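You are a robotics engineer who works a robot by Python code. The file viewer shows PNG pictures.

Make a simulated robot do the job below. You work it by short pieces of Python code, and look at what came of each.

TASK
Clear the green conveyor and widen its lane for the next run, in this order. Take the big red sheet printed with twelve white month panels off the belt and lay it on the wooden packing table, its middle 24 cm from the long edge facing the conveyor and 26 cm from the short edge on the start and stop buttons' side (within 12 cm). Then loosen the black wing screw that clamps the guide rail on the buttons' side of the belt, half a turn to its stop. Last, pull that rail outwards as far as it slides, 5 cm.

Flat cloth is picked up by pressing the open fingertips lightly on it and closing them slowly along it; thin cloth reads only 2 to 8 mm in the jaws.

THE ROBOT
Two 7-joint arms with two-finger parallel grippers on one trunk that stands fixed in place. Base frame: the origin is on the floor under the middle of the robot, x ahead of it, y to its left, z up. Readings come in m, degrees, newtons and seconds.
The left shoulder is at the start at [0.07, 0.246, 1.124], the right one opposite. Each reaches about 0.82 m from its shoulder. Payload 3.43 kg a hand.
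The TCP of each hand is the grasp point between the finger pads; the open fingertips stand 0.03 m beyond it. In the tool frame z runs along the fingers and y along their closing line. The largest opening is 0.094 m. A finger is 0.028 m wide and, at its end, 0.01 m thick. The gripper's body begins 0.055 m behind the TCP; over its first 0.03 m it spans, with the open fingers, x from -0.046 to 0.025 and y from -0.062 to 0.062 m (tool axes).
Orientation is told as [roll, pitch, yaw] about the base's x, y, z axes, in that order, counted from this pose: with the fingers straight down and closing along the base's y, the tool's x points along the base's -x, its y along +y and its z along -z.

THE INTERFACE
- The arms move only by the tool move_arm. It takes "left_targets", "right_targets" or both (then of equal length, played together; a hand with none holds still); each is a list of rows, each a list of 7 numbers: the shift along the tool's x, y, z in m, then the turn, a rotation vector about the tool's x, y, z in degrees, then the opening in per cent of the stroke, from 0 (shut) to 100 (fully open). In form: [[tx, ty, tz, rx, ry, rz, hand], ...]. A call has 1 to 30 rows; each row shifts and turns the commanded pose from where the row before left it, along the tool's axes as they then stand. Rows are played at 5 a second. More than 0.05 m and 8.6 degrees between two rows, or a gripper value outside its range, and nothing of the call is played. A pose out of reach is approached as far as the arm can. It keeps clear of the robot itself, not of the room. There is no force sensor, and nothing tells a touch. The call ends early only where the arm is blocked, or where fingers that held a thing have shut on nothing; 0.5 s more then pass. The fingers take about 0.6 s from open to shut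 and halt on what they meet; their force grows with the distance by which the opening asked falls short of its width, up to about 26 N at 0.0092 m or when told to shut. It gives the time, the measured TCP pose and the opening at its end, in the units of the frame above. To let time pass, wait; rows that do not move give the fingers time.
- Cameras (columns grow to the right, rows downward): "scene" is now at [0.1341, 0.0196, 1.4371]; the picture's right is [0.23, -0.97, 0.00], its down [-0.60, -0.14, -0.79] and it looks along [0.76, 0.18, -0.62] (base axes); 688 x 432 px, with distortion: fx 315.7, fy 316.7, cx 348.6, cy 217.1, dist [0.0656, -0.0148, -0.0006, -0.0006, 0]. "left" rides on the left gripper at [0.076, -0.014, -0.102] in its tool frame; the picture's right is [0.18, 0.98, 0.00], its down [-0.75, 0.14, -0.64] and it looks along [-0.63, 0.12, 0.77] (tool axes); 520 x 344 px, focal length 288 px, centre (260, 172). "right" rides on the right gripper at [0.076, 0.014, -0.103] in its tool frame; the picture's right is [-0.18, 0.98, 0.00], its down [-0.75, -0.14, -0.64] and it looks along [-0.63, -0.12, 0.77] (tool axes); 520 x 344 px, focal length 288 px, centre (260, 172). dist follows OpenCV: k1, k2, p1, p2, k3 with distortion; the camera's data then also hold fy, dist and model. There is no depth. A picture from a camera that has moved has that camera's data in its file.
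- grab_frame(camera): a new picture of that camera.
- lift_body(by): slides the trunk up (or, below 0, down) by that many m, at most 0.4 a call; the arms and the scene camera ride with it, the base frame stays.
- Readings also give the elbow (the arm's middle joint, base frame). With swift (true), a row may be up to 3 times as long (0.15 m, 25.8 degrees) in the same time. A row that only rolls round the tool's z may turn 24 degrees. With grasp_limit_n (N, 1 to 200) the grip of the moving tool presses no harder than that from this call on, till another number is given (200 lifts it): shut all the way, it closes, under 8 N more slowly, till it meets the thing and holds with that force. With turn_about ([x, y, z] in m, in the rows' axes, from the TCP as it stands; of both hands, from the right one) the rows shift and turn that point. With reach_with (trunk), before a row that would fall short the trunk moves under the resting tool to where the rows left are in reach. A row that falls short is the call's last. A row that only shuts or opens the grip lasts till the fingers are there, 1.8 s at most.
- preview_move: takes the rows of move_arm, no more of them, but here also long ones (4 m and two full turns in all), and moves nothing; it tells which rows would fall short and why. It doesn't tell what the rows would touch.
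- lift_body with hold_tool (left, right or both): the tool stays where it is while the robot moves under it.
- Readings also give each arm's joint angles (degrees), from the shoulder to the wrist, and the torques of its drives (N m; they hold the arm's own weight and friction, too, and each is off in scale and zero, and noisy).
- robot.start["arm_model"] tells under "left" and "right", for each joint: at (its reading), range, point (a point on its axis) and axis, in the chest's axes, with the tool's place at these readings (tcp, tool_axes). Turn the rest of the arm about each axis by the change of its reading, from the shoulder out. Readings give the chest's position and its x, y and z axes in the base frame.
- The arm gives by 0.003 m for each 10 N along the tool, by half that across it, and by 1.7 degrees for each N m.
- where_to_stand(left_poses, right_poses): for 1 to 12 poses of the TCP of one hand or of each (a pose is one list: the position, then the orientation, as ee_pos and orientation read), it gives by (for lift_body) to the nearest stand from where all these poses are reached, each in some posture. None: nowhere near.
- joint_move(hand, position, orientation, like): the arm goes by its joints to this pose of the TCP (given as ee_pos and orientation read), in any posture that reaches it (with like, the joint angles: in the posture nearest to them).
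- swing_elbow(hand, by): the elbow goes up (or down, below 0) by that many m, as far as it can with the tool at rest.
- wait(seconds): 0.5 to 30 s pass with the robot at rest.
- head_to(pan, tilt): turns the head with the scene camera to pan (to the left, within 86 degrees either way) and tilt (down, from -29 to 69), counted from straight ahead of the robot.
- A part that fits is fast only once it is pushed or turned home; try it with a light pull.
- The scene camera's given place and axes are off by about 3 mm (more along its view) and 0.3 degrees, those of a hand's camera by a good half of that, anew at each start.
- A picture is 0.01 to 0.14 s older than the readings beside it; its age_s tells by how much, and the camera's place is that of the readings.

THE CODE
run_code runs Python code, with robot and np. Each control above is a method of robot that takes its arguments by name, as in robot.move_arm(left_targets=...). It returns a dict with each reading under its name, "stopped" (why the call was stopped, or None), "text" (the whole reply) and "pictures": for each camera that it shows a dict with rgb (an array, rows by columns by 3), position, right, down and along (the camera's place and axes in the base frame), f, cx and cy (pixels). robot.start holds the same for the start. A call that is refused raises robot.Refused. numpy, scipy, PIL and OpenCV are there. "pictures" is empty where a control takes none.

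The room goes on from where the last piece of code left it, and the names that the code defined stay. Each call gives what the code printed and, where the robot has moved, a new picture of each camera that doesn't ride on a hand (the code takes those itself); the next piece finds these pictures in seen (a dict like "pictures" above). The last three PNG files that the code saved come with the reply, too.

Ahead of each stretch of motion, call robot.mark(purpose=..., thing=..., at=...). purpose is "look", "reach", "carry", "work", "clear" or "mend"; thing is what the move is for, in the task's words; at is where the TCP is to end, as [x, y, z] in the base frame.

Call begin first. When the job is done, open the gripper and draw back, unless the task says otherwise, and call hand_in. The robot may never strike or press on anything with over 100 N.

Request:
begin()

```text
The code runs in /workdir/runs/start0.
time: 0.0
left_ee_pos: [0.5404, 0.227, 1.2078]
left_orientation: [0.0, -0.1, -0.1]
left_grip_width: 0.0939
left_joint angles: [157.5, 4.3, 8.9, 70.3, 26.5, -106.6, 40.8]
left_joint torques: [15.47, -1.19, 2.02, -8.95, 0.12, 0.12, -0.09]
left_elbow: [0.2082, 0.263, 1.3789]
right_ee_pos: [0.4725, -0.1274, 1.1658]
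right_orientation: [0.1, -0.1, -0.1]
right_grip_width: 0.0938
right_joint angles: [147.2, 27.8, 54.4, 91.7, 103.5, 107.9, -167.3]
right_joint torques: [16.85, -0.2, 3.91, -4.82, 0.03, 0.07, 0.12]
right_elbow: [0.2287, -0.3626, 1.3373]
trunk travel left (down, up): [-0.704, 0.136]
chest position: [0.0001, -0.0004, 1.1241]
chest axes: [[1.0, 0.0, -0.0001], [0.0, 1.0, 0.0], [0.0001, 0.0, 1.0]]
head pan, tilt: [13.1, 38.2]
at 0 s; pictures: scene
```

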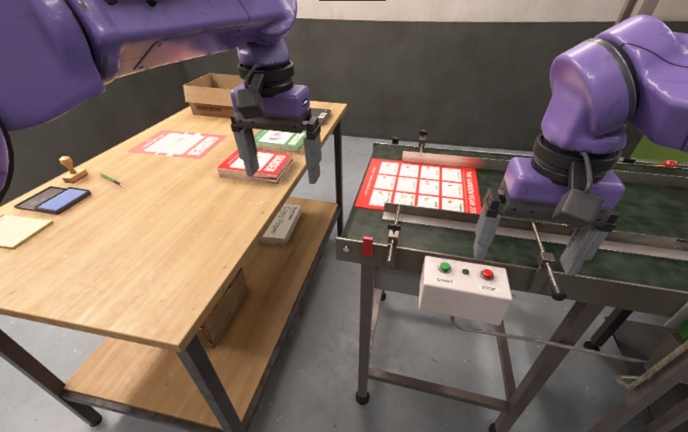

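```python
from PIL import Image
import cv2
print(robot.start.keys())
print(robot.start['text'])
P={}
for c in ['scene','left','right']:
    r=robot.grab_frame(camera=c)
    p=r['pictures'][c]
    P[c]=p
    print(c,{k:v for k,v in p.items() if k!='rgb'})
    im=Image.fromarray(p['rgb']); im=im.resize((im.width*2,im.height*2),Image.LANCZOS); im.save(c+'0.png')
print(robot.start['arm_model'])
```

```text
dict_keys(['stopped', 'text', 'time', 'left_ee_pos', 'left_orientation', 'left_grip_width', 'left_joint angles', 'left_joint torques', 'left_elbow', 'right_ee_pos', 'right_orientation', 'right_grip_width', 'right_joint angles', 'right_joint torques', 'right_elbow', 'trunk travel left (down, up)', 'chest position', 'chest axes', 'head pan, tilt', 'pictures', 'arm_model'])
time: 0.0
left_ee_pos: [0.5404, 0.227, 1.2078]
left_orientation: [0.0, -0.1, -0.1]
left_grip_width: 0.0939
left_joint angles: [157.5, 4.3, 8.9, 70.3, 26.5, -106.6, 40.8]
left_joint torques: [15.47, -1.19, 2.02, -8.95, 0.12, 0.12, -0.09]
left_elbow: [0.2082, 0.263, 1.3789]
right_ee_pos: [0.4725, -0.1274, 1.1658]
right_orientation: [0.1, -0.1, -0.1]
right_grip_width: 0.0938
right_joint angles: [147.2, 27.8, 54.4, 91.7, 103.5, 107.9, -167.3]
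right_joint torques: [16.85, -0.2, 3.91, -4.82, 0.03, 0.07, 0.12]
right_elbow: [0.2287, -0.3626, 1.3373]
trunk travel left (down, up): [-0.704, 0.136]
chest position: [0.0001, -0.0004, 1.1241]
chest axes: [[1.0, 0.0, -0.0001], [0.0, 1.0, 0.0], [0.0001, 0.0, 1.0]]
head pan, tilt: [13.1, 38.2]
scene {'position': array([0.1341, 0.0196, 1.4371]), 'right': array([ 0.2273, -0.9738,  0.    ]), 'down': array([-0.6028, -0.1407, -0.7854]), 'along': array([ 0.7648,  0.1785, -0.619 ]), 'f': 315.7, 'cx': 348.6, 'cy': 217.1, 'fy': 316.7, 'dist': array([ 0.0656, -0.0148, -0.0006, -0.0006,  0.    ]), 'model': 'radial', 'age_s': 0.02}
left {'position': array([0.4653, 0.212 , 1.3105]), 'right': array([-1.841e-01,  9.829e-01,  6.000e-04]), 'down': array([0.7542, 0.1409, 0.6413]), 'along': array([ 0.6303,  0.1185, -0.7672]), 'f': 288.3, 'cx': 260.0, 'cy': 172.0, 'age_s': 0.043}
right {'position': array([ 0.3969, -0.1139,  1.2677]), 'right': array([0.1856, 0.9826, 0.0014]), 'down': array([ 0.7529, -0.1431,  0.6424]), 'along': array([ 0.6314, -0.1181, -0.7664]), 'f': 288.3, 'cx': 260.0, 'cy': 172.0, 'age_s': 0.025}
{'left': {'at': [157.48, 4.29, 8.91, 70.28, 26.52, -106.59, 40.77], 'range': [[-66.0, 170.0], [-23.0, 147.0], [-147.0, 147.0], [2.0, 144.0], [-164.0, 164.0], [-164.0, 164.0], [-172.0, 172.0]], 'point': [[0.0698, 0.1771, 0.0001], [0.0698, 0.2463, 0.0001], [0.103, 0.2528, 0.0801], [0.2076, 0.2634, 0.2559], [0.3152, 0.2542, 0.2816], [0.5409, 0.2269, 0.2736], [0.541, 0.2269, 0.2186]], 'axis': [[0.0, -1.0, 0.0], [-0.9238, 0.0, 0.3828], [-0.3818, -0.0749, -0.9212], [0.1147, 0.9852, -0.1276], [-0.9921, 0.1201, 0.0351], [-0.5658, -0.6559, 0.4996], [-0.001, 0.0, 1.0]], 'slides': [False, False, False, False, False, False, False], 'tcp': [0.5411, 0.2269, 0.0836], 'tool_axes': [[-1.0, -0.0002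, -0.001], [-0.0002, 1.0, 0.0], [0.001, 0.0, -1.0]]}, 'right': {'at': [147.18, 27.78, 54.43, 91.7, 103.54, 107.86, -167.26], 'range': [[-66.0, 170.0], [-23.0, 147.0], [-147.0, 147.0], [2.0, 144.0], [-164.0, 164.0], [-164.0, 164.0], [-172.0, 172.0]], 'point': [[0.0698, -0.1771, 0.0001], [0.0698, -0.2463, 0.0001], [0.1115, -0.2868, 0.0647], [0.2292, -0.3599, 0.2155], [0.3168, -0.2946, 0.2355], [0.4714, -0.1279, 0.2313], [0.4715, -0.1278, 0.1763]], 'axis': [[0.0, -1.0, 0.0], [0.8404, 0.0, -0.5419], [0.4794, -0.4661, 0.7436], [-0.5367, 0.5146, 0.6687], [0.6798, 0.7332, -0.0186], [-0.1896, 0.8453, -0.4995], [0.0013, 0.0011, -1.0]], 'slides': [False, False, False, False, False, False, False], 'tcp': [0.4717, -0.1277, 0.0413], 'tool_axes': [[-1.0, 0.0009, -0.0013], [0.0009, 1.0, 0.0011], [0.0013, 0.0011, -1.0]]}}
at 0 s; pictures: scene0.png, left0.png, right0.png
```

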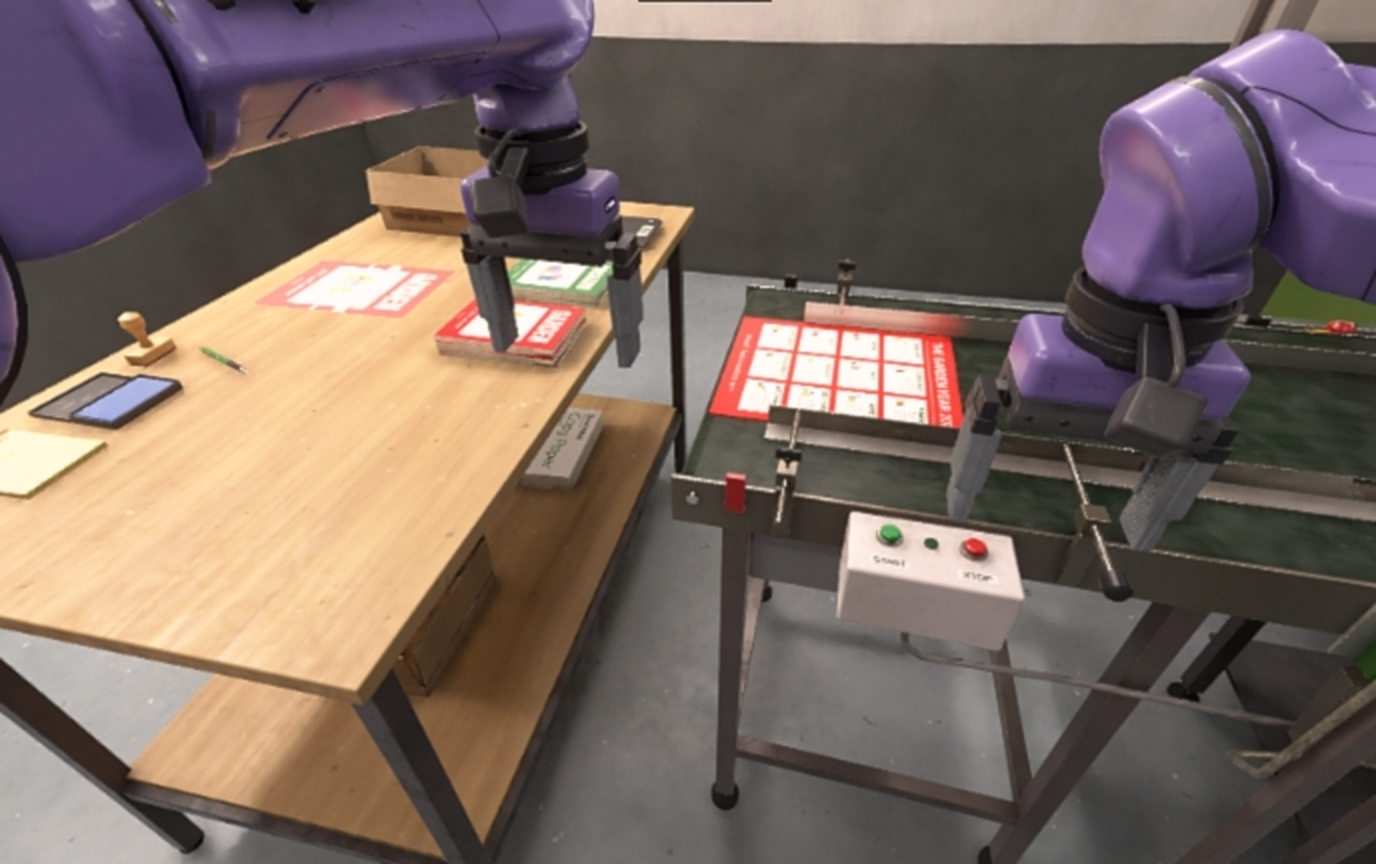

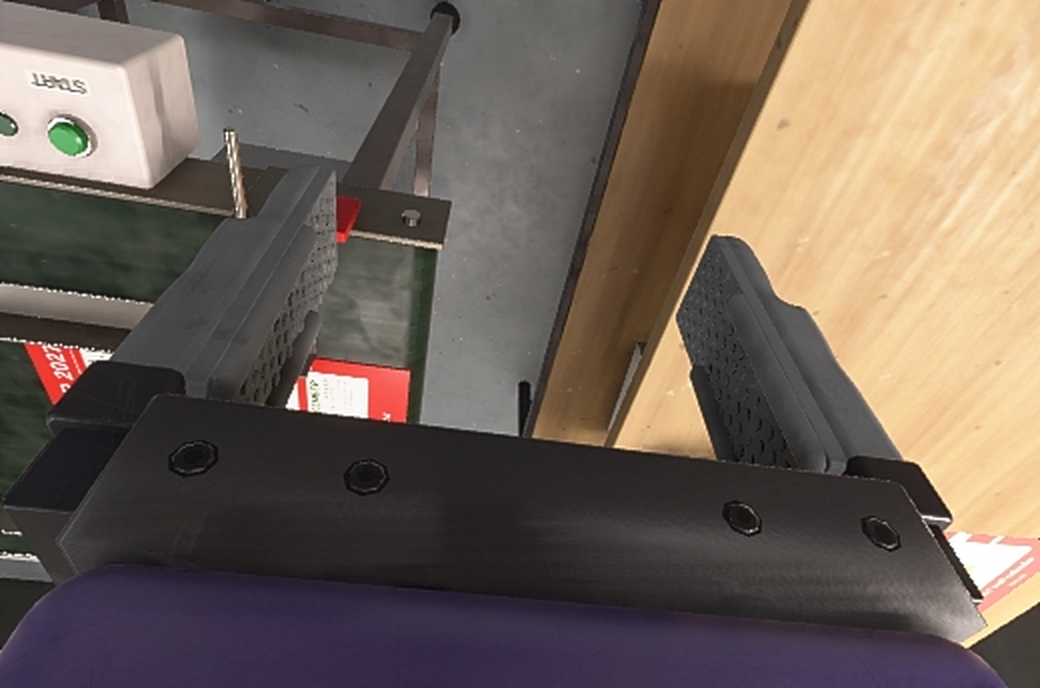

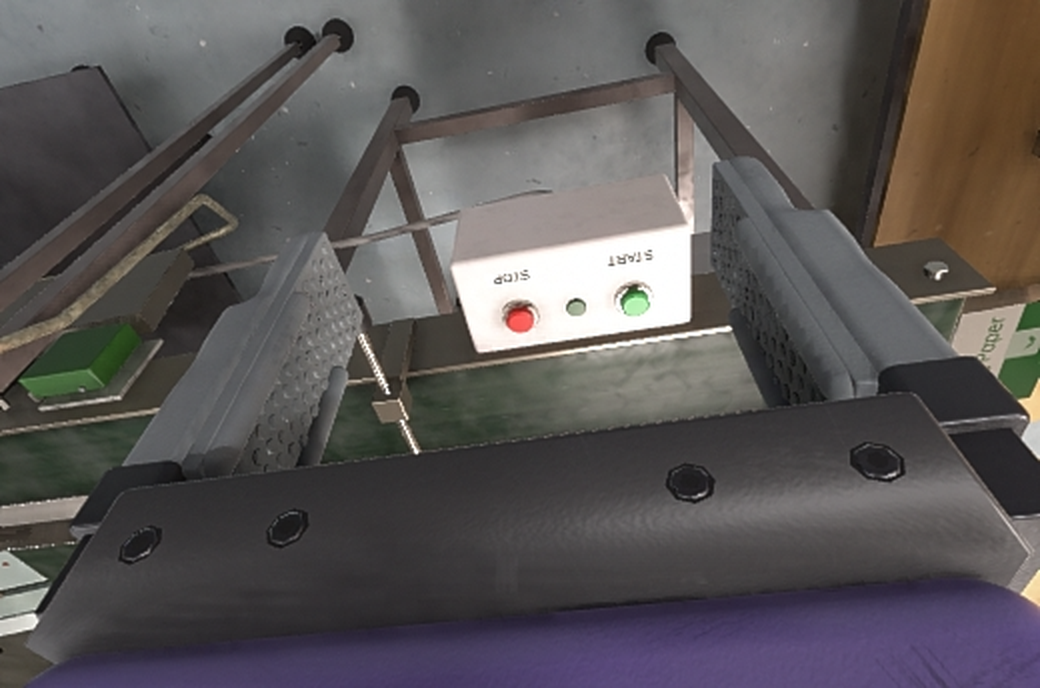

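```python
from scipy.spatial.transform import Rotation as Rot
def ray(p,u,v):
    if 'dist' in p and p.get('dist') is not None:
        K=np.array([[p['f'],0,p['cx']],[0,p.get('fy',p['f']),p['cy']],[0,0,1]])
        x,y=cv2.undistortPoints(np.array([[[u,v]]],float),K,np.array(p['dist'],float))[0,0]
    else:
        x=(u-p['cx'])/p['f']; y=(v-p['cy'])/p['f']
    d=x*np.array(p['right'])+y*np.array(p['down'])+np.array(p['along'])
    return np.array(p['position'],float),d/np.linalg.norm(d)
def onz(p,u,v,z):
    o,d=ray(p,u,v); return o+d*(z-o[2])/d[2]
def tri(*obs):
    A=np.zeros((3,3));b=np.zeros(3);R=[]
    for p,u,v in obs:
        o,d=ray(p,u,v);M=np.eye(3)-np.outer(d,d);A+=M;b+=M@o;R.append((o,M))
    X=np.linalg.solve(A,b)
    return X.round(4),[round(float(np.linalg.norm(M@(X-o))),4) for o,M in R]
def proj(p,X):
    X=np.array(X,float)-p['position']
    c=np.array([X@p['right'],X@p['down'],X@p['along']])
    if 'dist' in p and p.get('dist') is not None:
        K=np.array([[p['f'],0,p['cx']],[0,p.get('fy',p['f']),p['cy']],[0,0,1]])
        return cv2.projectPoints(c[None],np.zeros(3),np.zeros(3),K,np.array(p['dist'],float))[0][0,0]
    return np.array([p['cx']+p['f']*c[0]/c[2],p['cy']+p['f']*c[1]/c[2]])
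from PIL import ImageDraw
def crop(p,box,s,name,grid=10,pts=None):
    x0,y0,x1,y1=box
    im=Image.fromarray(p['rgb']).crop(box).resize(((x1-x0)*s,(y1-y0)*s),Image.BICUBIC)
    d=ImageDraw.Draw(im)
    if grid:
        for x in range((x0//grid+1)*grid,x1,grid):
            X=(x-x0+.5)*s; d.line([(X,0),(X,8)],fill='yellow'); d.text((X+2,8),str(x),fill='yellow')
        for y in range((y0//grid+1)*grid,y1,grid):
            Y=(y-y0+.5)*s; d.line([(0,Y),(8,Y)],fill='yellow'); d.text((10,Y-4),str(y),fill='yellow')
    if pts is not None:
        for q in pts:
            u,v=proj(p,q) if len(q)==3 else q
            X=(u-x0+.5)*s;Y=(v-y0+.5)*s
            d.ellipse([X-3,Y-3,X+3,Y+3],outline='cyan')
    im.save(name)
crop(P['scene'],(325,115,505,275),7,'a.png')
crop(P['scene'],(460,180,640,330),7,'b.png')
crop(P['left'],(0,20,260,230),5,'c.png')
```

```text
at 0 s; pictures: a.png, b.png, c.png
```

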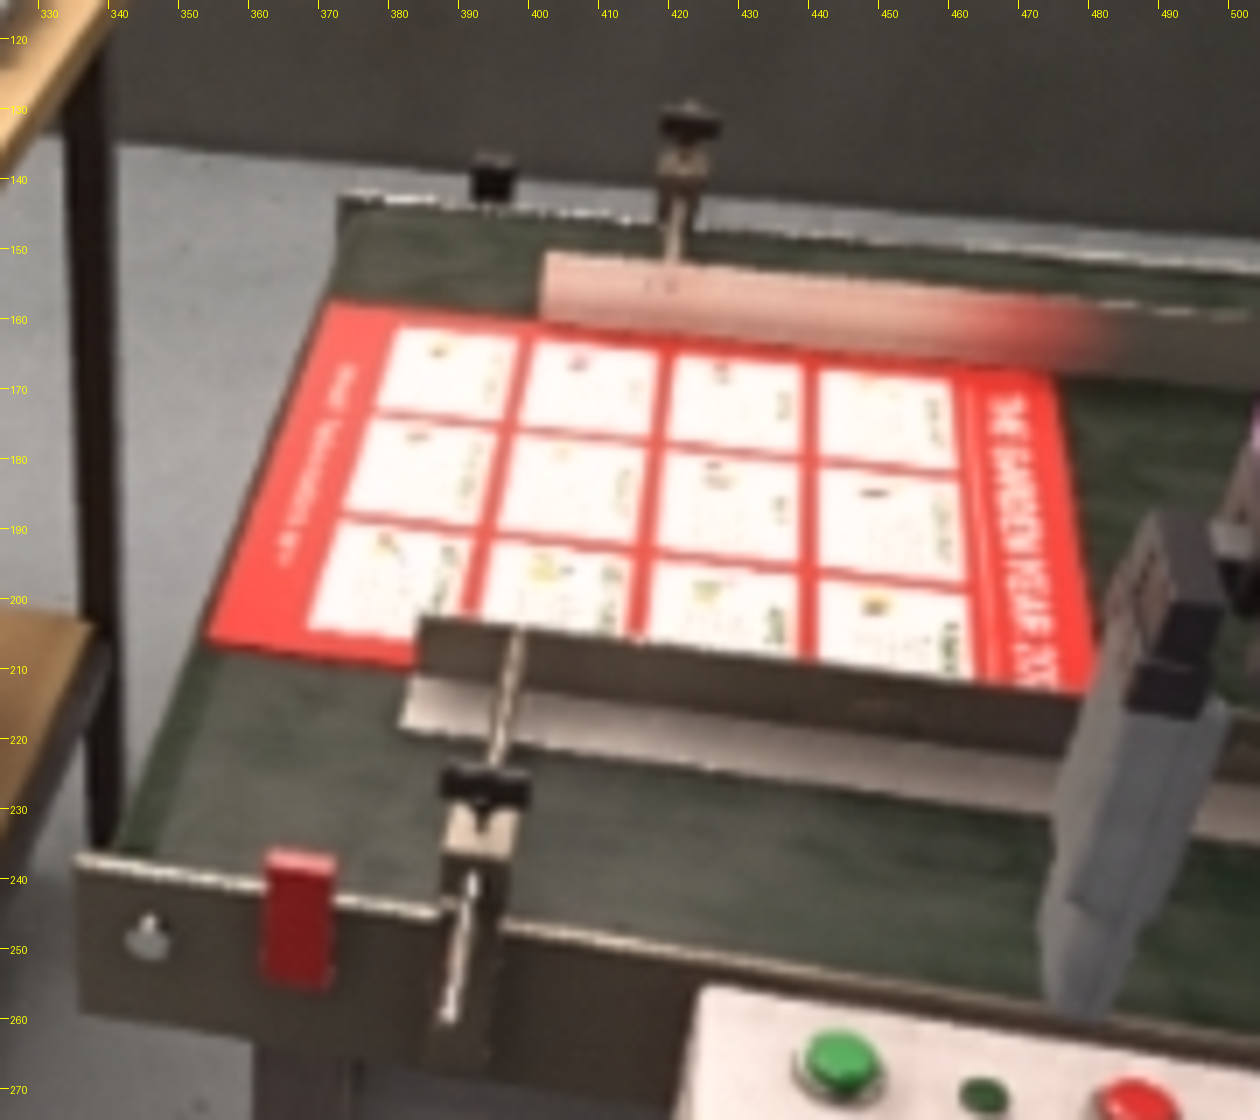

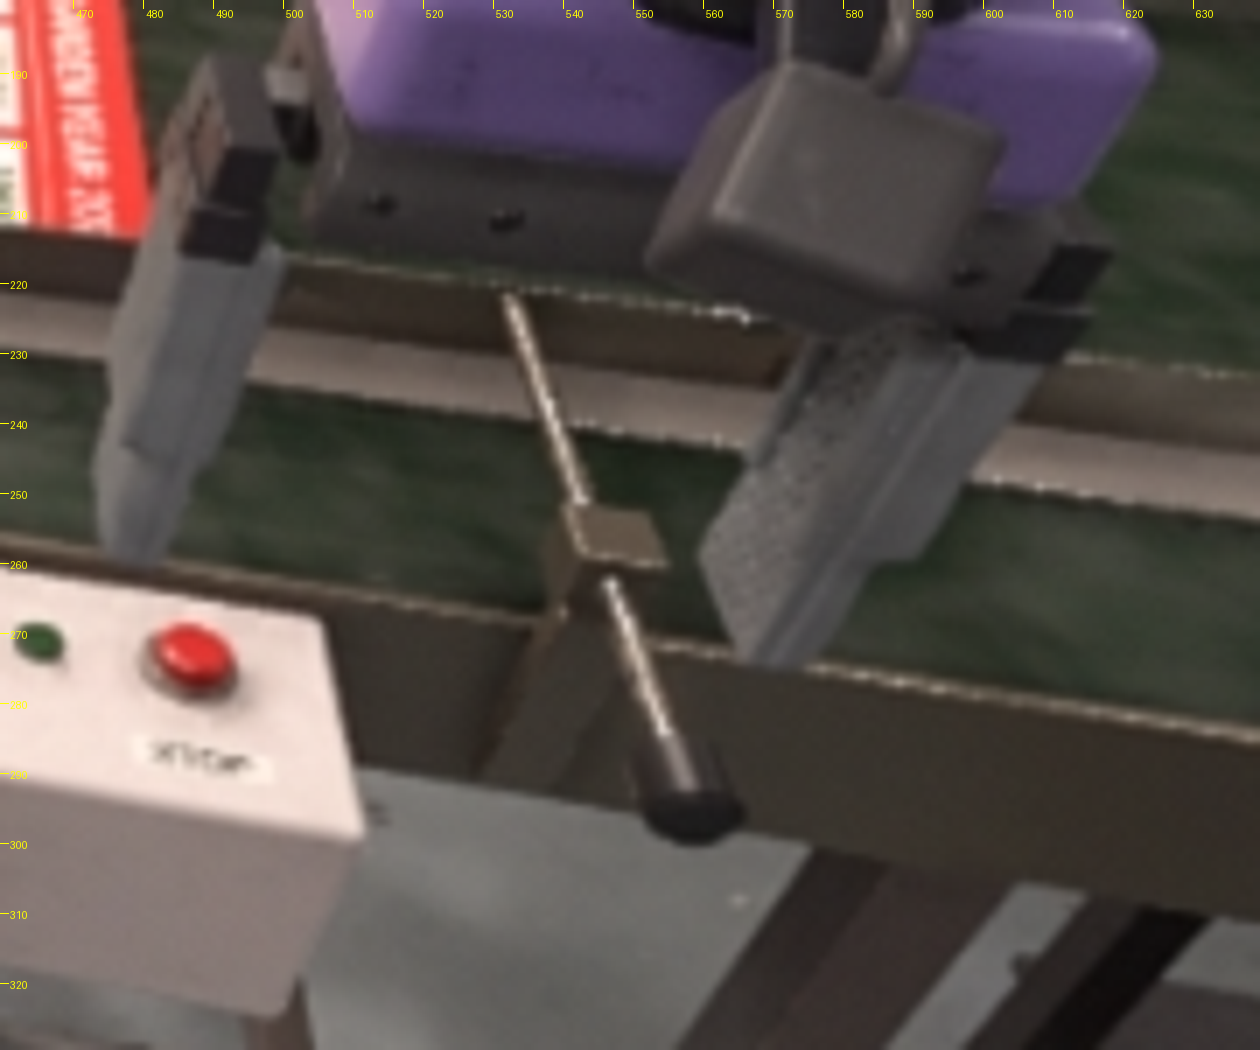

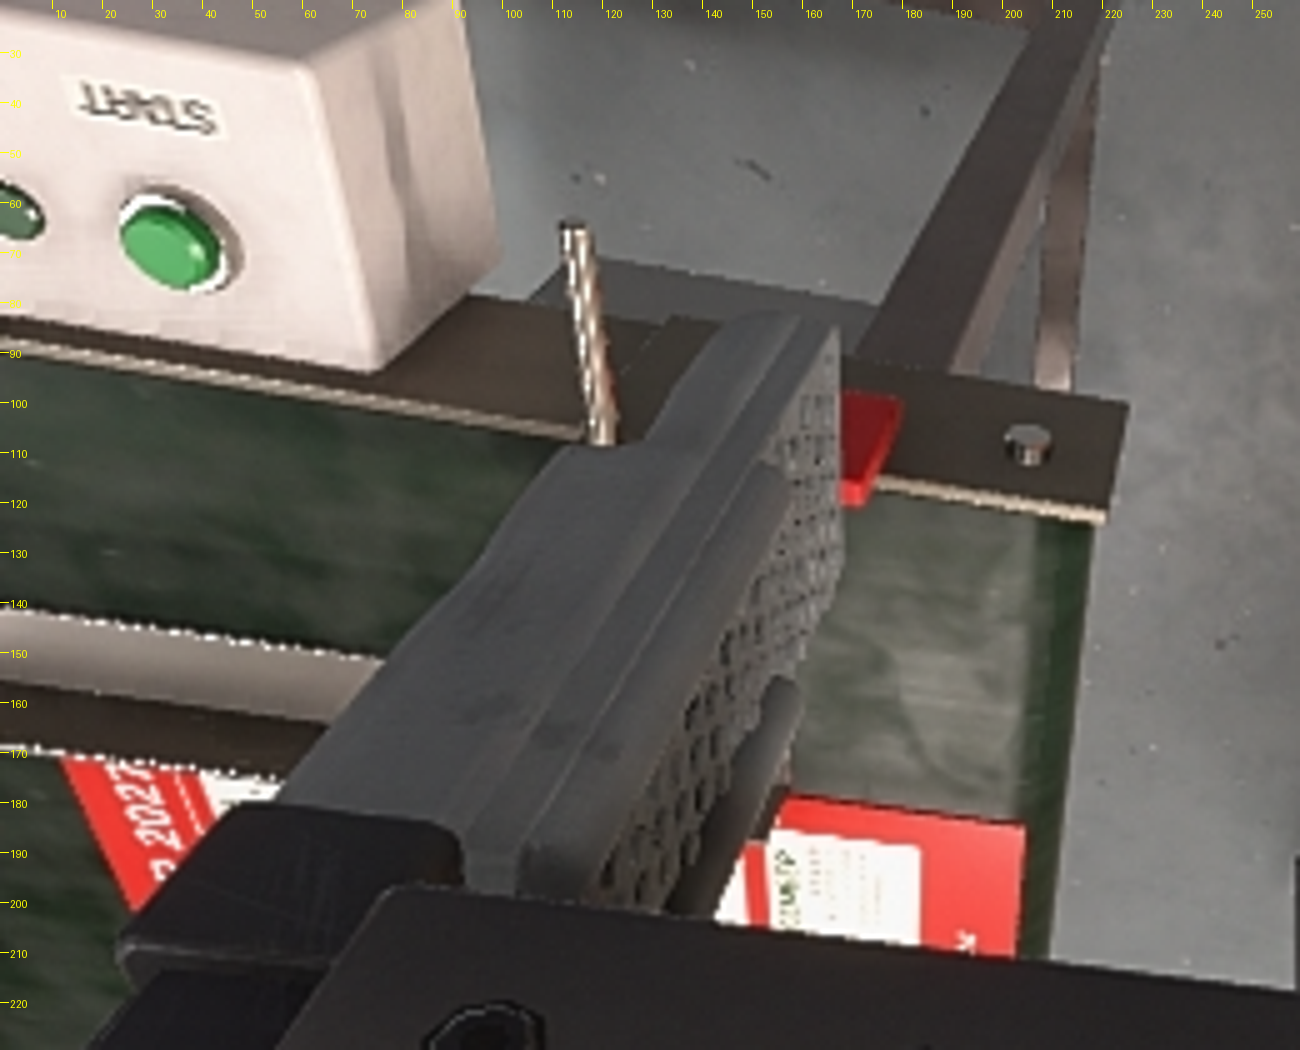

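```python
S,L,R=P['scene'],P['left'],P['right']
print('green btn',tri((S,444.5,265.5),(L,33.5,69),(R,318,151)))
print('sheet near-left corner',tri((S,353.8,205.7),(L,204.3,184.7)))
print('frame corner top',tri((S,335.3,237.3),(L,220.5,122.8),(R,497,145)))
print('rod end',tri((S,388.5,260.5),(L,114,64.5)))
print('axle',tri((S,345.5,249.3),(L,205,107),(R,467.5,134)))
print('foot',tri((S,362,398),(L,222,8),(R,330,23)))
crop(R,(150,110,330,250),7,'a.png')
crop(S,(0,170,330,380),4,'b.png',grid=20)
crop(S,(100,60,380,220),5,'c.png',grid=20)
```

```text
green btn (array([ 0.6711, -0.0761,  0.9038]), [0.0033, 0.0009, 0.0025])
sheet near-left corner (array([0.8621, 0.1745, 0.892 ]), [0.0009, 0.0009])
frame corner top (array([0.7084, 0.1916, 0.9046]), [0.0046, 0.0019, 0.0029])
rod end (array([0.6356, 0.0457, 0.924 ]), [0.0006, 0.0006])
axle (array([0.7008, 0.1628, 0.8761]), [0.0041, 0.0013, 0.003])
foot (array([0.7251, 0.1051, 0.0064]), [0.0063, 0.0019, 0.0046])
at 0 s; pictures: a.png, b.png, c.png
```

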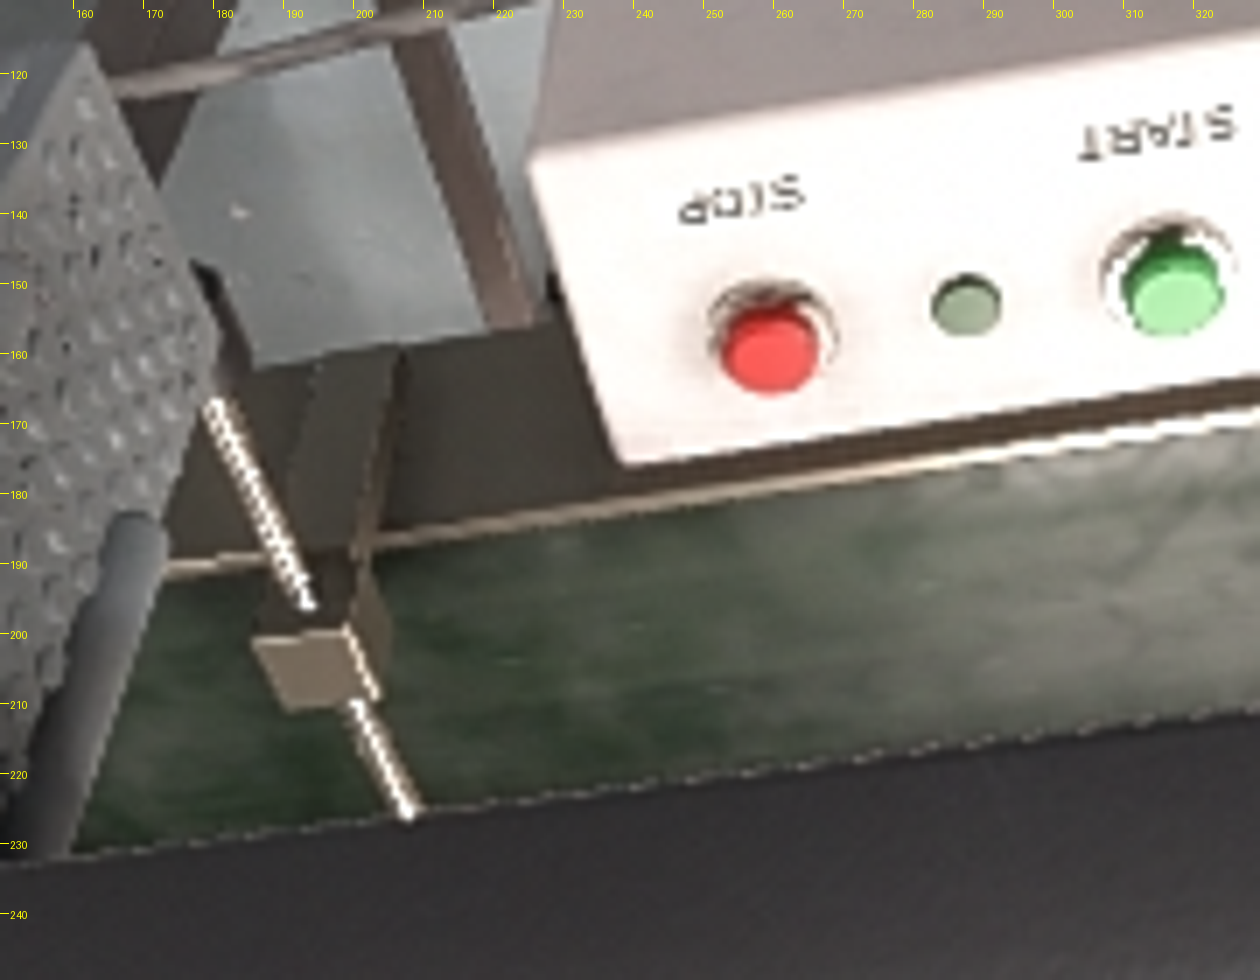

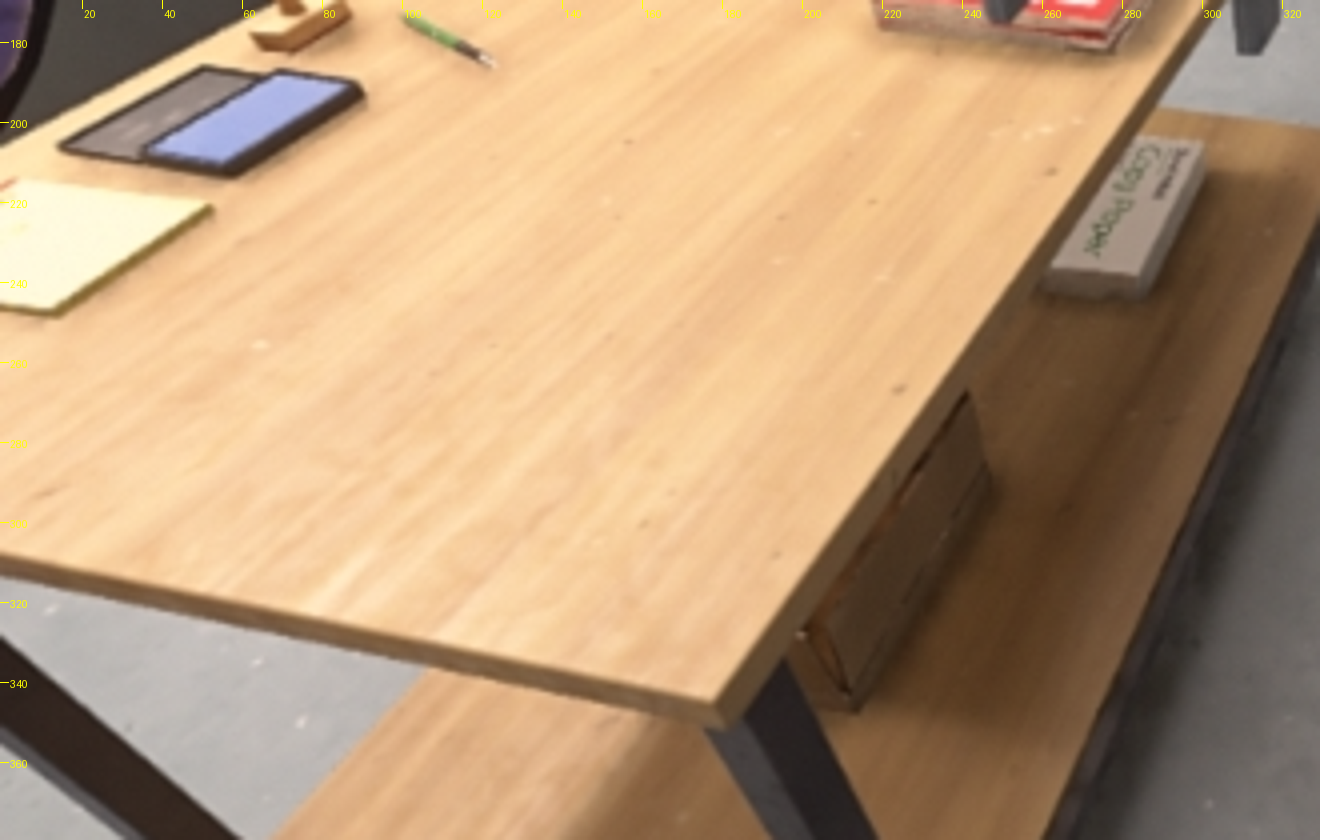

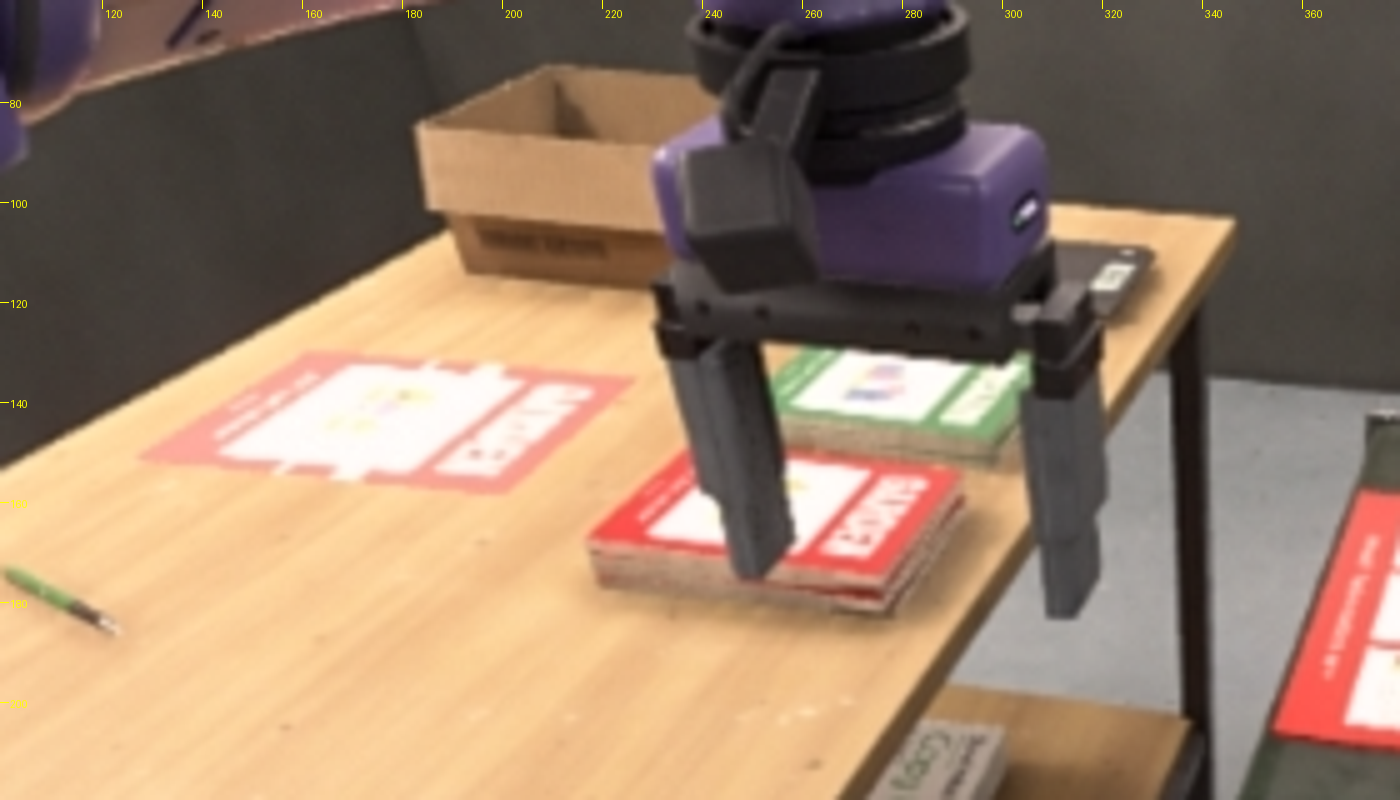

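```python
print('knot',tri((S,224,266.5),(L,391.5,62)))
print('knot',tri((S,262,212),(L,391.5,62)))
crop(L,(280,0,520,260),5,'a.png',grid=20)
for z in [0.885,0.89,0.895,0.9]:
    print(z,[onz(S,u,v,z).round(3).tolist() for u,v in [(353.8,205.7),(371.3,157.5),(475,168),(481,213)]])
for z in [0.85,0.9,0.95]:
    print(z,[onz(S,u,v,z).round(3).tolist() for u,v in [(178,345),(0,307.5),(346.5,103),(0,205.5),(300,172)]])
    print('  L',[onz(L,u,v,z).round(3).tolist() for u,v in [(405,0),(360,108),(307,222)]])
print('block2',tri((S,554.7,260),(R,185.6,200.6)), tri((S,542.5,259.3),(R,199,199.3)))
print('red btn',tri((S,487,273),(R,259.5,159.5)))
print('knob start',tri((S,554.7,284.5),(R,180,166.5)))
```

```text
knot (array([0.5776, 0.4308, 0.8739]), [0.0025, 0.0025])
knot (array([0.5181, 0.2849, 1.1151]), [0.0239, 0.0239])
0.885 [[0.873, 0.176, 0.885], [1.181, 0.178, 0.885], [1.183, -0.186, 0.885], [0.92, -0.183, 0.885]]
0.89 [[0.866, 0.175, 0.89], [1.171, 0.176, 0.89], [1.173, -0.184, 0.89], [0.913, -0.182, 0.89]]
0.895 [[0.859, 0.173, 0.895], [1.162, 0.175, 0.895], [1.164, -0.182, 0.895], [0.906, -0.18, 0.895]]
0.9 [[0.853, 0.172, 0.9], [1.152, 0.173, 0.9], [1.154, -0.18, 0.9], [0.899, -0.178, 0.9]]
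0.85 [[0.392, 0.422, 0.85], [0.391, 0.836, 0.85], [1.831, 0.427, 0.85], [0.677, 1.211, 0.85], [1.077, 0.422, 0.85]]
  L [[0.5, 0.424, 0.85], [0.667, 0.429, 0.85], [0.979, 0.425, 0.85]]
0.9 [[0.37, 0.387, 0.9], [0.369, 0.767, 0.9], [1.687, 0.393, 0.9], [0.631, 1.109, 0.9], [0.997, 0.388, 0.9]]
  L [[0.497, 0.401, 0.9], [0.645, 0.405, 0.9], [0.923, 0.402, 0.9]]
0.95 [[0.348, 0.353, 0.95], [0.348, 0.697, 0.95], [1.542, 0.358, 0.95], [0.585, 1.008, 0.95], [0.917, 0.353, 0.95]]
  L [[0.493, 0.378, 0.95], [0.623, 0.382, 0.95], [0.867, 0.379, 0.95]]
block2 (array([ 0.6962, -0.291 ,  0.9476]), [0.0015, 0.0015]) (array([ 0.7144, -0.2784,  0.929 ]), [0.0018, 0.0018])
red btn (array([ 0.666 , -0.1665,  0.9084]), [0.0018, 0.0018])
knob start (array([ 0.639 , -0.2818,  0.9337]), [0.0016, 0.0016])
at 0 s; pictures: a.png
```

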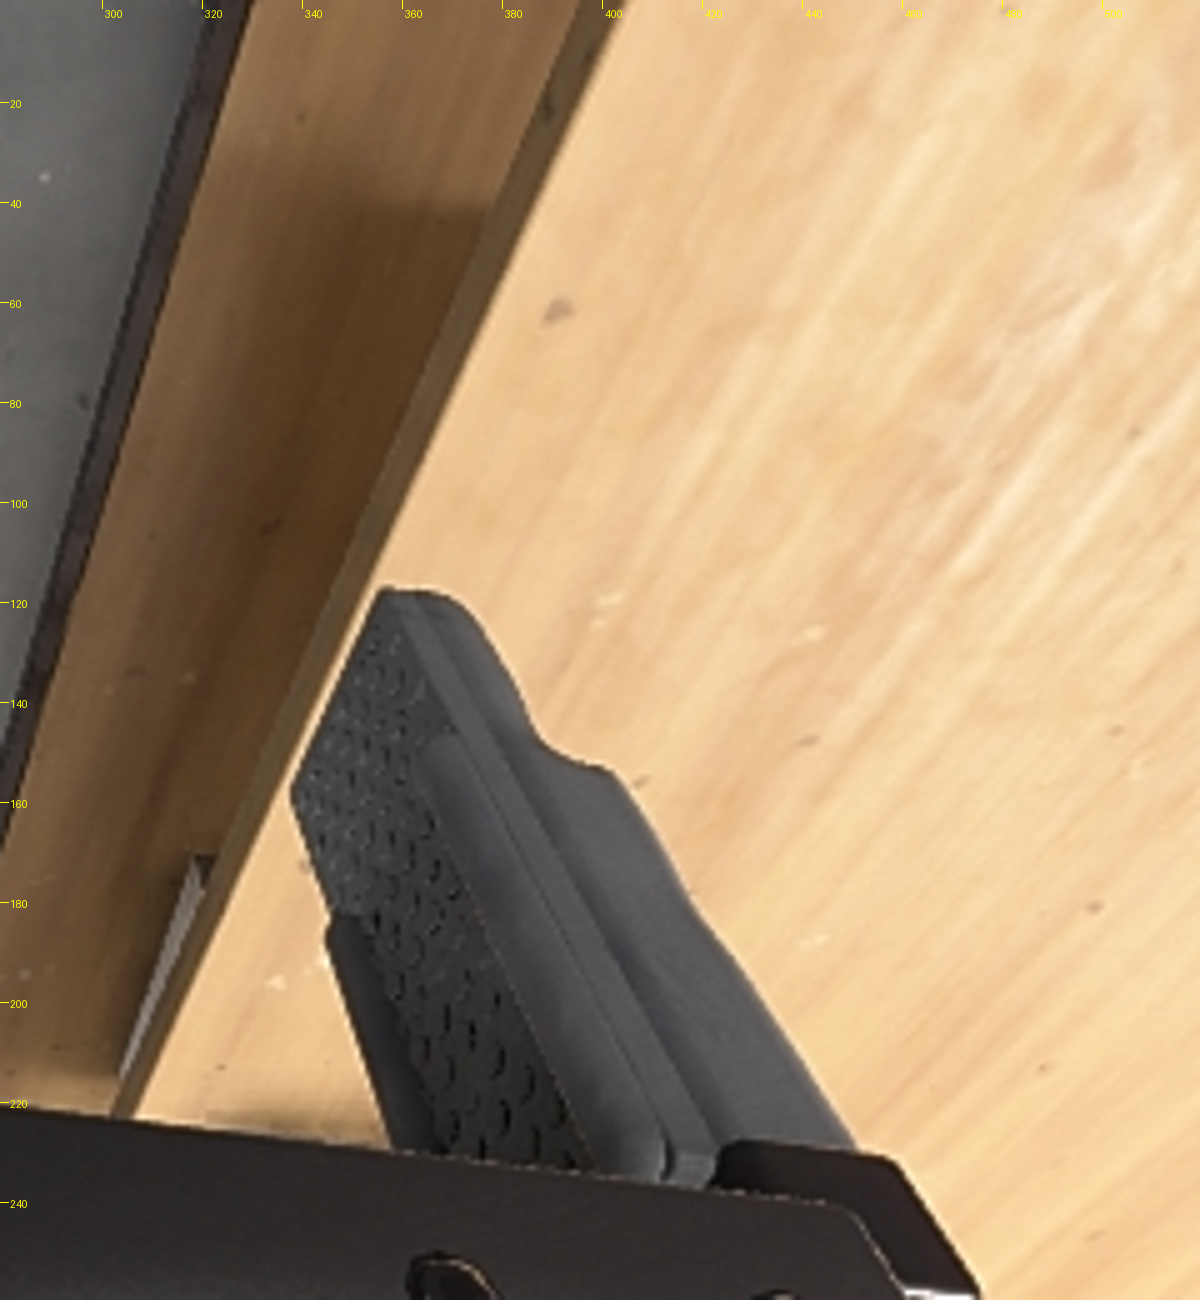

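```python
for a,b in [((224.25,266.5),(391.1,61.7)),((217.5,220),(407.5,155.9)),((195,223.8),(441.1,147.7)),((156.5,205),(498.3,180.9)),((194.3,234.8),(442.1,126.1)),((220.3,238.8),(400.9,119.7))]:
    print(tri((S,*a),(L,*b)))
AM=robot.start['arm_model']
def fk(hand,q,chest=(0,0,1.1241),all=False):
    m=AM[hand];T=np.eye(4);pts=[]
    for i in range(7):
        a=np.array(m['axis'][i]);a=a/np.linalg.norm(a);p=np.array(m['point'][i])
        pts.append(T[:3,:3]@p+T[:3,3]+chest)
        Rm=Rot.from_rotvec(a*np.radians(q[i]-m['at'][i])).as_matrix()
        Ti=np.eye(4);Ti[:3,:3]=Rm;Ti[:3,3]=p-Rm@p
        T=T@Ti
    pos=T[:3,:3]@np.array(m['tcp'])+T[:3,3]+chest
    Rt=T[:3,:3]@np.array(m['tool_axes']).T
    return (pos,Rt,np.array(pts)) if all else (pos,Rt)
R0=np.diag([-1.,1,-1])
def o2R(o): return Rot.from_euler('xyz',o,degrees=True).as_matrix()@R0
def R2o(Rm): return Rot.from_matrix(Rm@R0).as_euler('xyz',degrees=True)
for q4 in [2,5,10,15,20,25,30]:
    p,Rt,pts=fk('left',[90,0,0,q4,0,0,0],all=True)
    print(q4,p.round(3),Rt[:,2].round(2),np.linalg.norm(pts[5]-pts[1]).round(4),np.linalg.norm(p-pts[1]).round(4))
def Rlean(az,down,roll=0):
    # fingers point along azimuth az, 'down' deg below the horizontal; roll 0 = camera (tool +x) on top
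    a,d=np.radians(az),np.radians(down)
    z=np.array([np.cos(a)*np.cos(d),np.sin(a)*np.cos(d),-np.sin(d)])
    x=np.array([np.cos(a)*np.sin(d),np.sin(a)*np.sin(d),np.cos(d)])
    return np.c_[x,np.cross(z,x),z]@Rot.from_euler('z',roll,degrees=True).as_matrix()
for x in [0.84,0.86,0.87,0.88,0.9]:
  for dn in [20,30,45,90]:
    try:
        r=robot.where_to_stand(left_poses=[[x,0.13,0.915]+R2o(Rlean(-5,dn)).tolist()])
        print(x,dn,r['text'][:150].replace('\n',' | '))
    except Exception as e: print(x,dn,e)
```

```text
(array([0.5771, 0.4296, 0.8747]), [0.0025, 0.0025])
(array([0.7346, 0.543 , 0.873 ]), [0.0028, 0.0028])
(array([0.7045, 0.5923, 0.8747]), [0.0031, 0.0031])
(array([0.7534, 0.7469, 0.8791]), [0.0033, 0.0033])
(array([0.6623, 0.5662, 0.8758]), [0.0035, 0.0035])
(array([0.6661, 0.4938, 0.8718]), [0.0026, 0.0026])
2 [0.885 0.246 1.106] [ 1.    0.   -0.03] 0.6249 0.8149
5 [0.884 0.246 1.079] [ 1.    0.   -0.09] 0.626 0.8159
10 [0.881 0.246 1.033] [ 0.98  0.   -0.17] 0.6268 0.8163
15 [0.874 0.246 0.988] [ 0.97  0.   -0.26] 0.6264 0.8154
20 [0.862 0.246 0.943] [ 0.94  0.   -0.34] 0.6249 0.813
25 [0.847 0.246 0.9  ] [ 0.91  0.   -0.42] 0.6221 0.8092
30 [0.828 0.246 0.858] [ 0.87  0.   -0.5 ] 0.6182 0.8039
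0.84 20 by: None
0.84 30 by: None
0.84 45 by: None
0.84 90 by: None
0.86 20 by: None
0.86 30 by: None
0.86 45 by: None
0.86 90 by: None
0.87 20 by: None
0.87 30 by: None
0.87 45 by: None
0.87 90 by: None
0.88 20 by: None
0.88 30 by: None
0.88 45 by: None
0.88 90 by: None
0.9 20 by: None
0.9 30 by: None
0.9 45 by: None
0.9 90 by: None
at 0 s; pictures: scene
```

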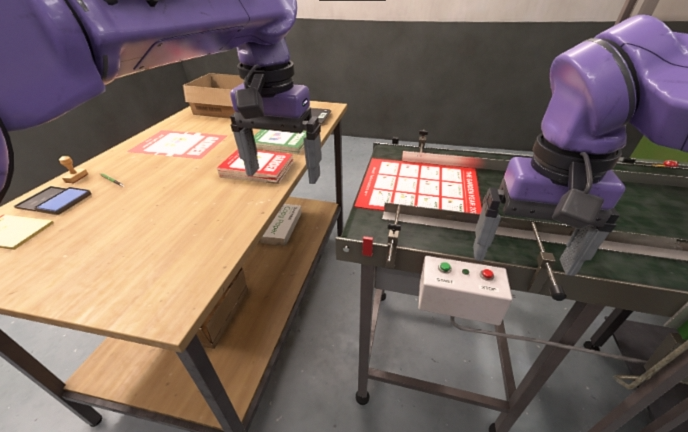

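```python
print(r['text'])
for dn,roll in [(10,0),(20,0),(20,180),(20,90),(20,-90),(45,0),(45,180),(90,180)]:
  out=[]
  for x in [0.6,0.65,0.7,0.75,0.78,0.80,0.82,0.84,0.86]:
    r=robot.where_to_stand(left_poses=[[x,0.13,0.915]+R2o(Rlean(-5,dn,roll)).tolist()])
    out.append((x,r.get('by')))
  print(dn,roll,R2o(Rlean(-5,dn,roll)).round(1),out)
```

```text
by: None
10 0 [  0.  80. 175.] [(0.6, 0.0), (0.65, 0.0), (0.7, 0.0), (0.75, -0.1), (0.78, -0.1), (0.8, -0.1), (0.82, -0.1), (0.84, -0.2), (0.86, None)]
20 0 [  0.  70. 175.] [(0.6, 0.0), (0.65, 0.0), (0.7, 0.0), (0.75, -0.1), (0.78, -0.1), (0.8, -0.1), (0.82, -0.1), (0.84, None), (0.86, None)]
20 180 [ -0. -70.  -5.] [(0.6, 0.0), (0.65, 0.0), (0.7, 0.0), (0.75, -0.1), (0.78, -0.1), (0.8, -0.1), (0.82, -0.1), (0.84, None), (0.86, None)]
20 90 [-70.   0.  85.] [(0.6, 0.0), (0.65, 0.0), (0.7, 0.0), (0.75, -0.1), (0.78, -0.1), (0.8, -0.1), (0.82, -0.1), (0.84, None), (0.86, None)]
20 -90 [ 70.   0. -95.] [(0.6, 0.0), (0.65, 0.0), (0.7, 0.0), (0.75, -0.1), (0.78, -0.1), (0.8, -0.1), (0.82, -0.1), (0.84, None), (0.86, None)]
45 0 [  0.  45. 175.] [(0.6, 0.0), (0.65, 0.0), (0.7, 0.0), (0.75, 0.0), (0.78, 0.0), (0.8, None), (0.82, None), (0.84, None), (0.86, None)]
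45 180 [ -0. -45.  -5.] [(0.6, 0.0), (0.65, 0.0), (0.7, 0.0), (0.75, 0.0), (0.78, 0.0), (0.8, None), (0.82, None), (0.84, None), (0.86, None)]
90 180 [ 0.  0. -5.] [(0.6, 0.0), (0.65, 0.0), (0.7, None), (0.75, None), (0.78, None), (0.8, None), (0.82, None), (0.84, None), (0.86, None)]
at 0 s; pictures: scene
```

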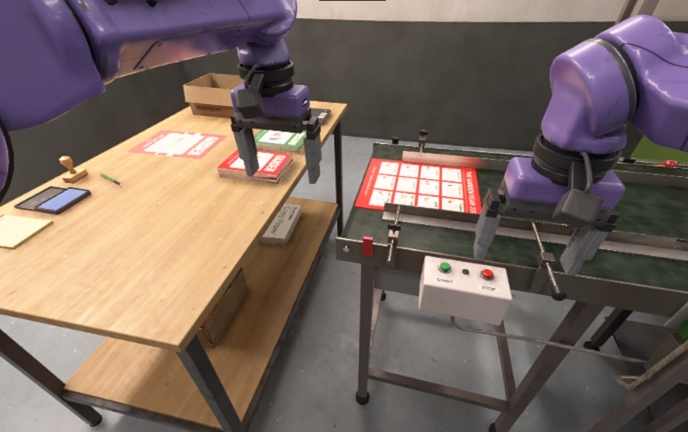

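```python
def rows_from(p0,Rm0,poses):
    rows=[];p,Rm=np.array(p0,float),Rm0
    for q,Rq,g in poses:
        t=Rm.T@(np.array(q)-p); rv=Rot.from_matrix(Rm.T@Rq).as_rotvec(degrees=True)
        rows.append([*map(float,t),*map(float,rv),float(g)]);p,Rm=np.array(q,float),Rq
    return rows
pL=np.array(robot.start['left_ee_pos']);RL=o2R(robot.start['left_orientation'])
for roll in [180,90,-90,10,-10]:
    Rq=Rlean(-7,20,roll)
    poses=[((0.74,0.15,1.06),Rq,100)]+[((x,0.15,1.06),Rq,100) for x in np.arange(0.80,0.9,0.005)]
    r=robot.preview_move(left_targets=rows_from(pL,RL,poses))
    print(roll,r['text'],'\n')
print(r.keys())
```

```text
180 left hand would fall short: row 17, 18, 19, 20, 21 (row 17: the arm is stretched; short by 0.007 m and 0.0 degrees; no clear posture reaches the last pose from here; with reach_with the robot looks for a place from which the rows are in reach) 

90 left hand would fall short: row 17, 18, 19, 20, 21 (row 17: the arm is stretched; short by 0.007 m and 0.0 degrees; no clear posture reaches the last pose from here; with reach_with the robot looks for a place from which the rows are in reach) 

-90 left hand would fall short: row 17, 18, 19, 20, 21 (row 17: the arm is stretched; short by 0.007 m and 0.0 degrees; no clear posture reaches the last pose from here; with reach_with the robot looks for a place from which the rows are in reach) 

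10 left hand would fall short: row 17, 18, 19, 20, 21 (row 17: the arm is stretched; short by 0.008 m and 0.0 degrees; no clear posture reaches the last pose from here; with reach_with the robot looks for a place from which the rows are in reach) 

-10 left hand would fall short: row 17, 18, 19, 20, 21 (row 17: the arm is stretched; short by 0.007 m and 0.0 degrees; no clear posture reaches the last pose from here; with reach_with the robot looks for a place from which the rows are in reach) 

dict_keys(['stopped', 'text', 'left hand would fall short', 'pictures'])
at 0 s; pictures: scene
```

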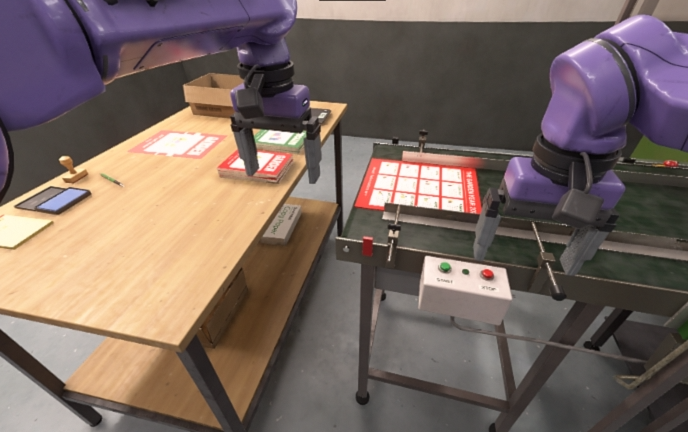

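```python
def drawbox(p,box,s,name,segs,circ=[]):
    crop(p,box,s,name,grid=20)
    im=Image.open(name);d=ImageDraw.Draw(im)
    for a,b,col in segs:
        A=(proj(p,a)-box[:2]+.5)*s;B=(proj(p,b)-box[:2]+.5)*s
        d.line([tuple(A),tuple(B)],fill=col)
    im.save(name)
def boxsegs(p,Rm,xs,ys,zs,col):
    import itertools
    V=[(i,j,k) for i in (0,1) for j in (0,1) for k in (0,1)];out=[]
    f=lambda v:p+Rm@np.array([xs[v[0]],ys[v[1]],zs[v[2]]])
    for a,b in itertools.combinations(V,2):
        if sum(x!=y for x,y in zip(a,b))==1: out.append((f(a),f(b),col))
    return out
def sph(cam,c,r,col):
    d=c-cam['position'];d/=np.linalg.norm(d);a=np.cross(d,[0,0,1]);a/=np.linalg.norm(a);b=np.cross(d,a)
    Q=[c+r*(np.cos(t)*a+np.sin(t)*b) for t in np.linspace(0,2*np.pi,37)]
    return [(Q[i],Q[i+1],col) for i in range(36)]
pR=np.array(robot.start['right_ee_pos']);RR=o2R(robot.start['right_orientation'])
for nm,p_,R_,box in [('a.png',pL,RL,(190,0,370,200)),('b.png',pR,RR,(450,0,688,290))]:
    segs=boxsegs(p_,R_,(-.046,.025),(-.062,.062),(-.085,-.055),'lime')+boxsegs(p_,R_,(-.014,.014),(.047,.057),(0,.03),'cyan')+boxsegs(p_,R_,(-.014,.014),(-.047,-.057),(0,.03),'cyan')
    segs+=sph(S,p_+R_@[0,0,-.19],0.045,'red')
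    drawbox(S,box,5 if nm=='a.png' else 4,nm,segs)
print('red block',tri((S,362.5,236),(L,171.5,120.3)))
for z in [0.89,0.9,0.92,0.93,0.94]:
    print(z,'rail top end',onz(S,384.5,202.5,z).round(3),'foot outer',onz(S,381.5,218.3,z).round(3),'foot inner',onz(S,383.5,211,z).round(3))
print('rail top/sheet', [onz(L,12,170,z).round(3) for z in (0.92,0.93,0.94)])
```

```text
red block (array([0.7113, 0.119 , 0.9169]), [0.0, 0.0])
0.89 rail top end [0.902 0.089 0.89 ] foot outer [0.826 0.087 0.89 ] foot inner [0.86  0.086 0.89 ]
0.9 rail top end [0.888 0.088 0.9  ] foot outer [0.813 0.086 0.9  ] foot inner [0.847 0.085 0.9  ]
0.92 rail top end [0.86  0.086 0.92 ] foot outer [0.788 0.083 0.92 ] foot inner [0.82  0.083 0.92 ]
0.93 rail top end [0.846 0.084 0.93 ] foot outer [0.775 0.082 0.93 ] foot inner [0.807 0.081 0.93 ]
0.94 rail top end [0.832 0.083 0.94 ] foot outer [0.762 0.081 0.94 ] foot inner [0.794 0.08  0.94 ]
rail top/sheet [array([ 0.861, -0.156,  0.92 ]), array([ 0.851, -0.147,  0.93 ]), array([ 0.841, -0.137,  0.94 ])]
at 0 s; pictures: a.png, b.png
```

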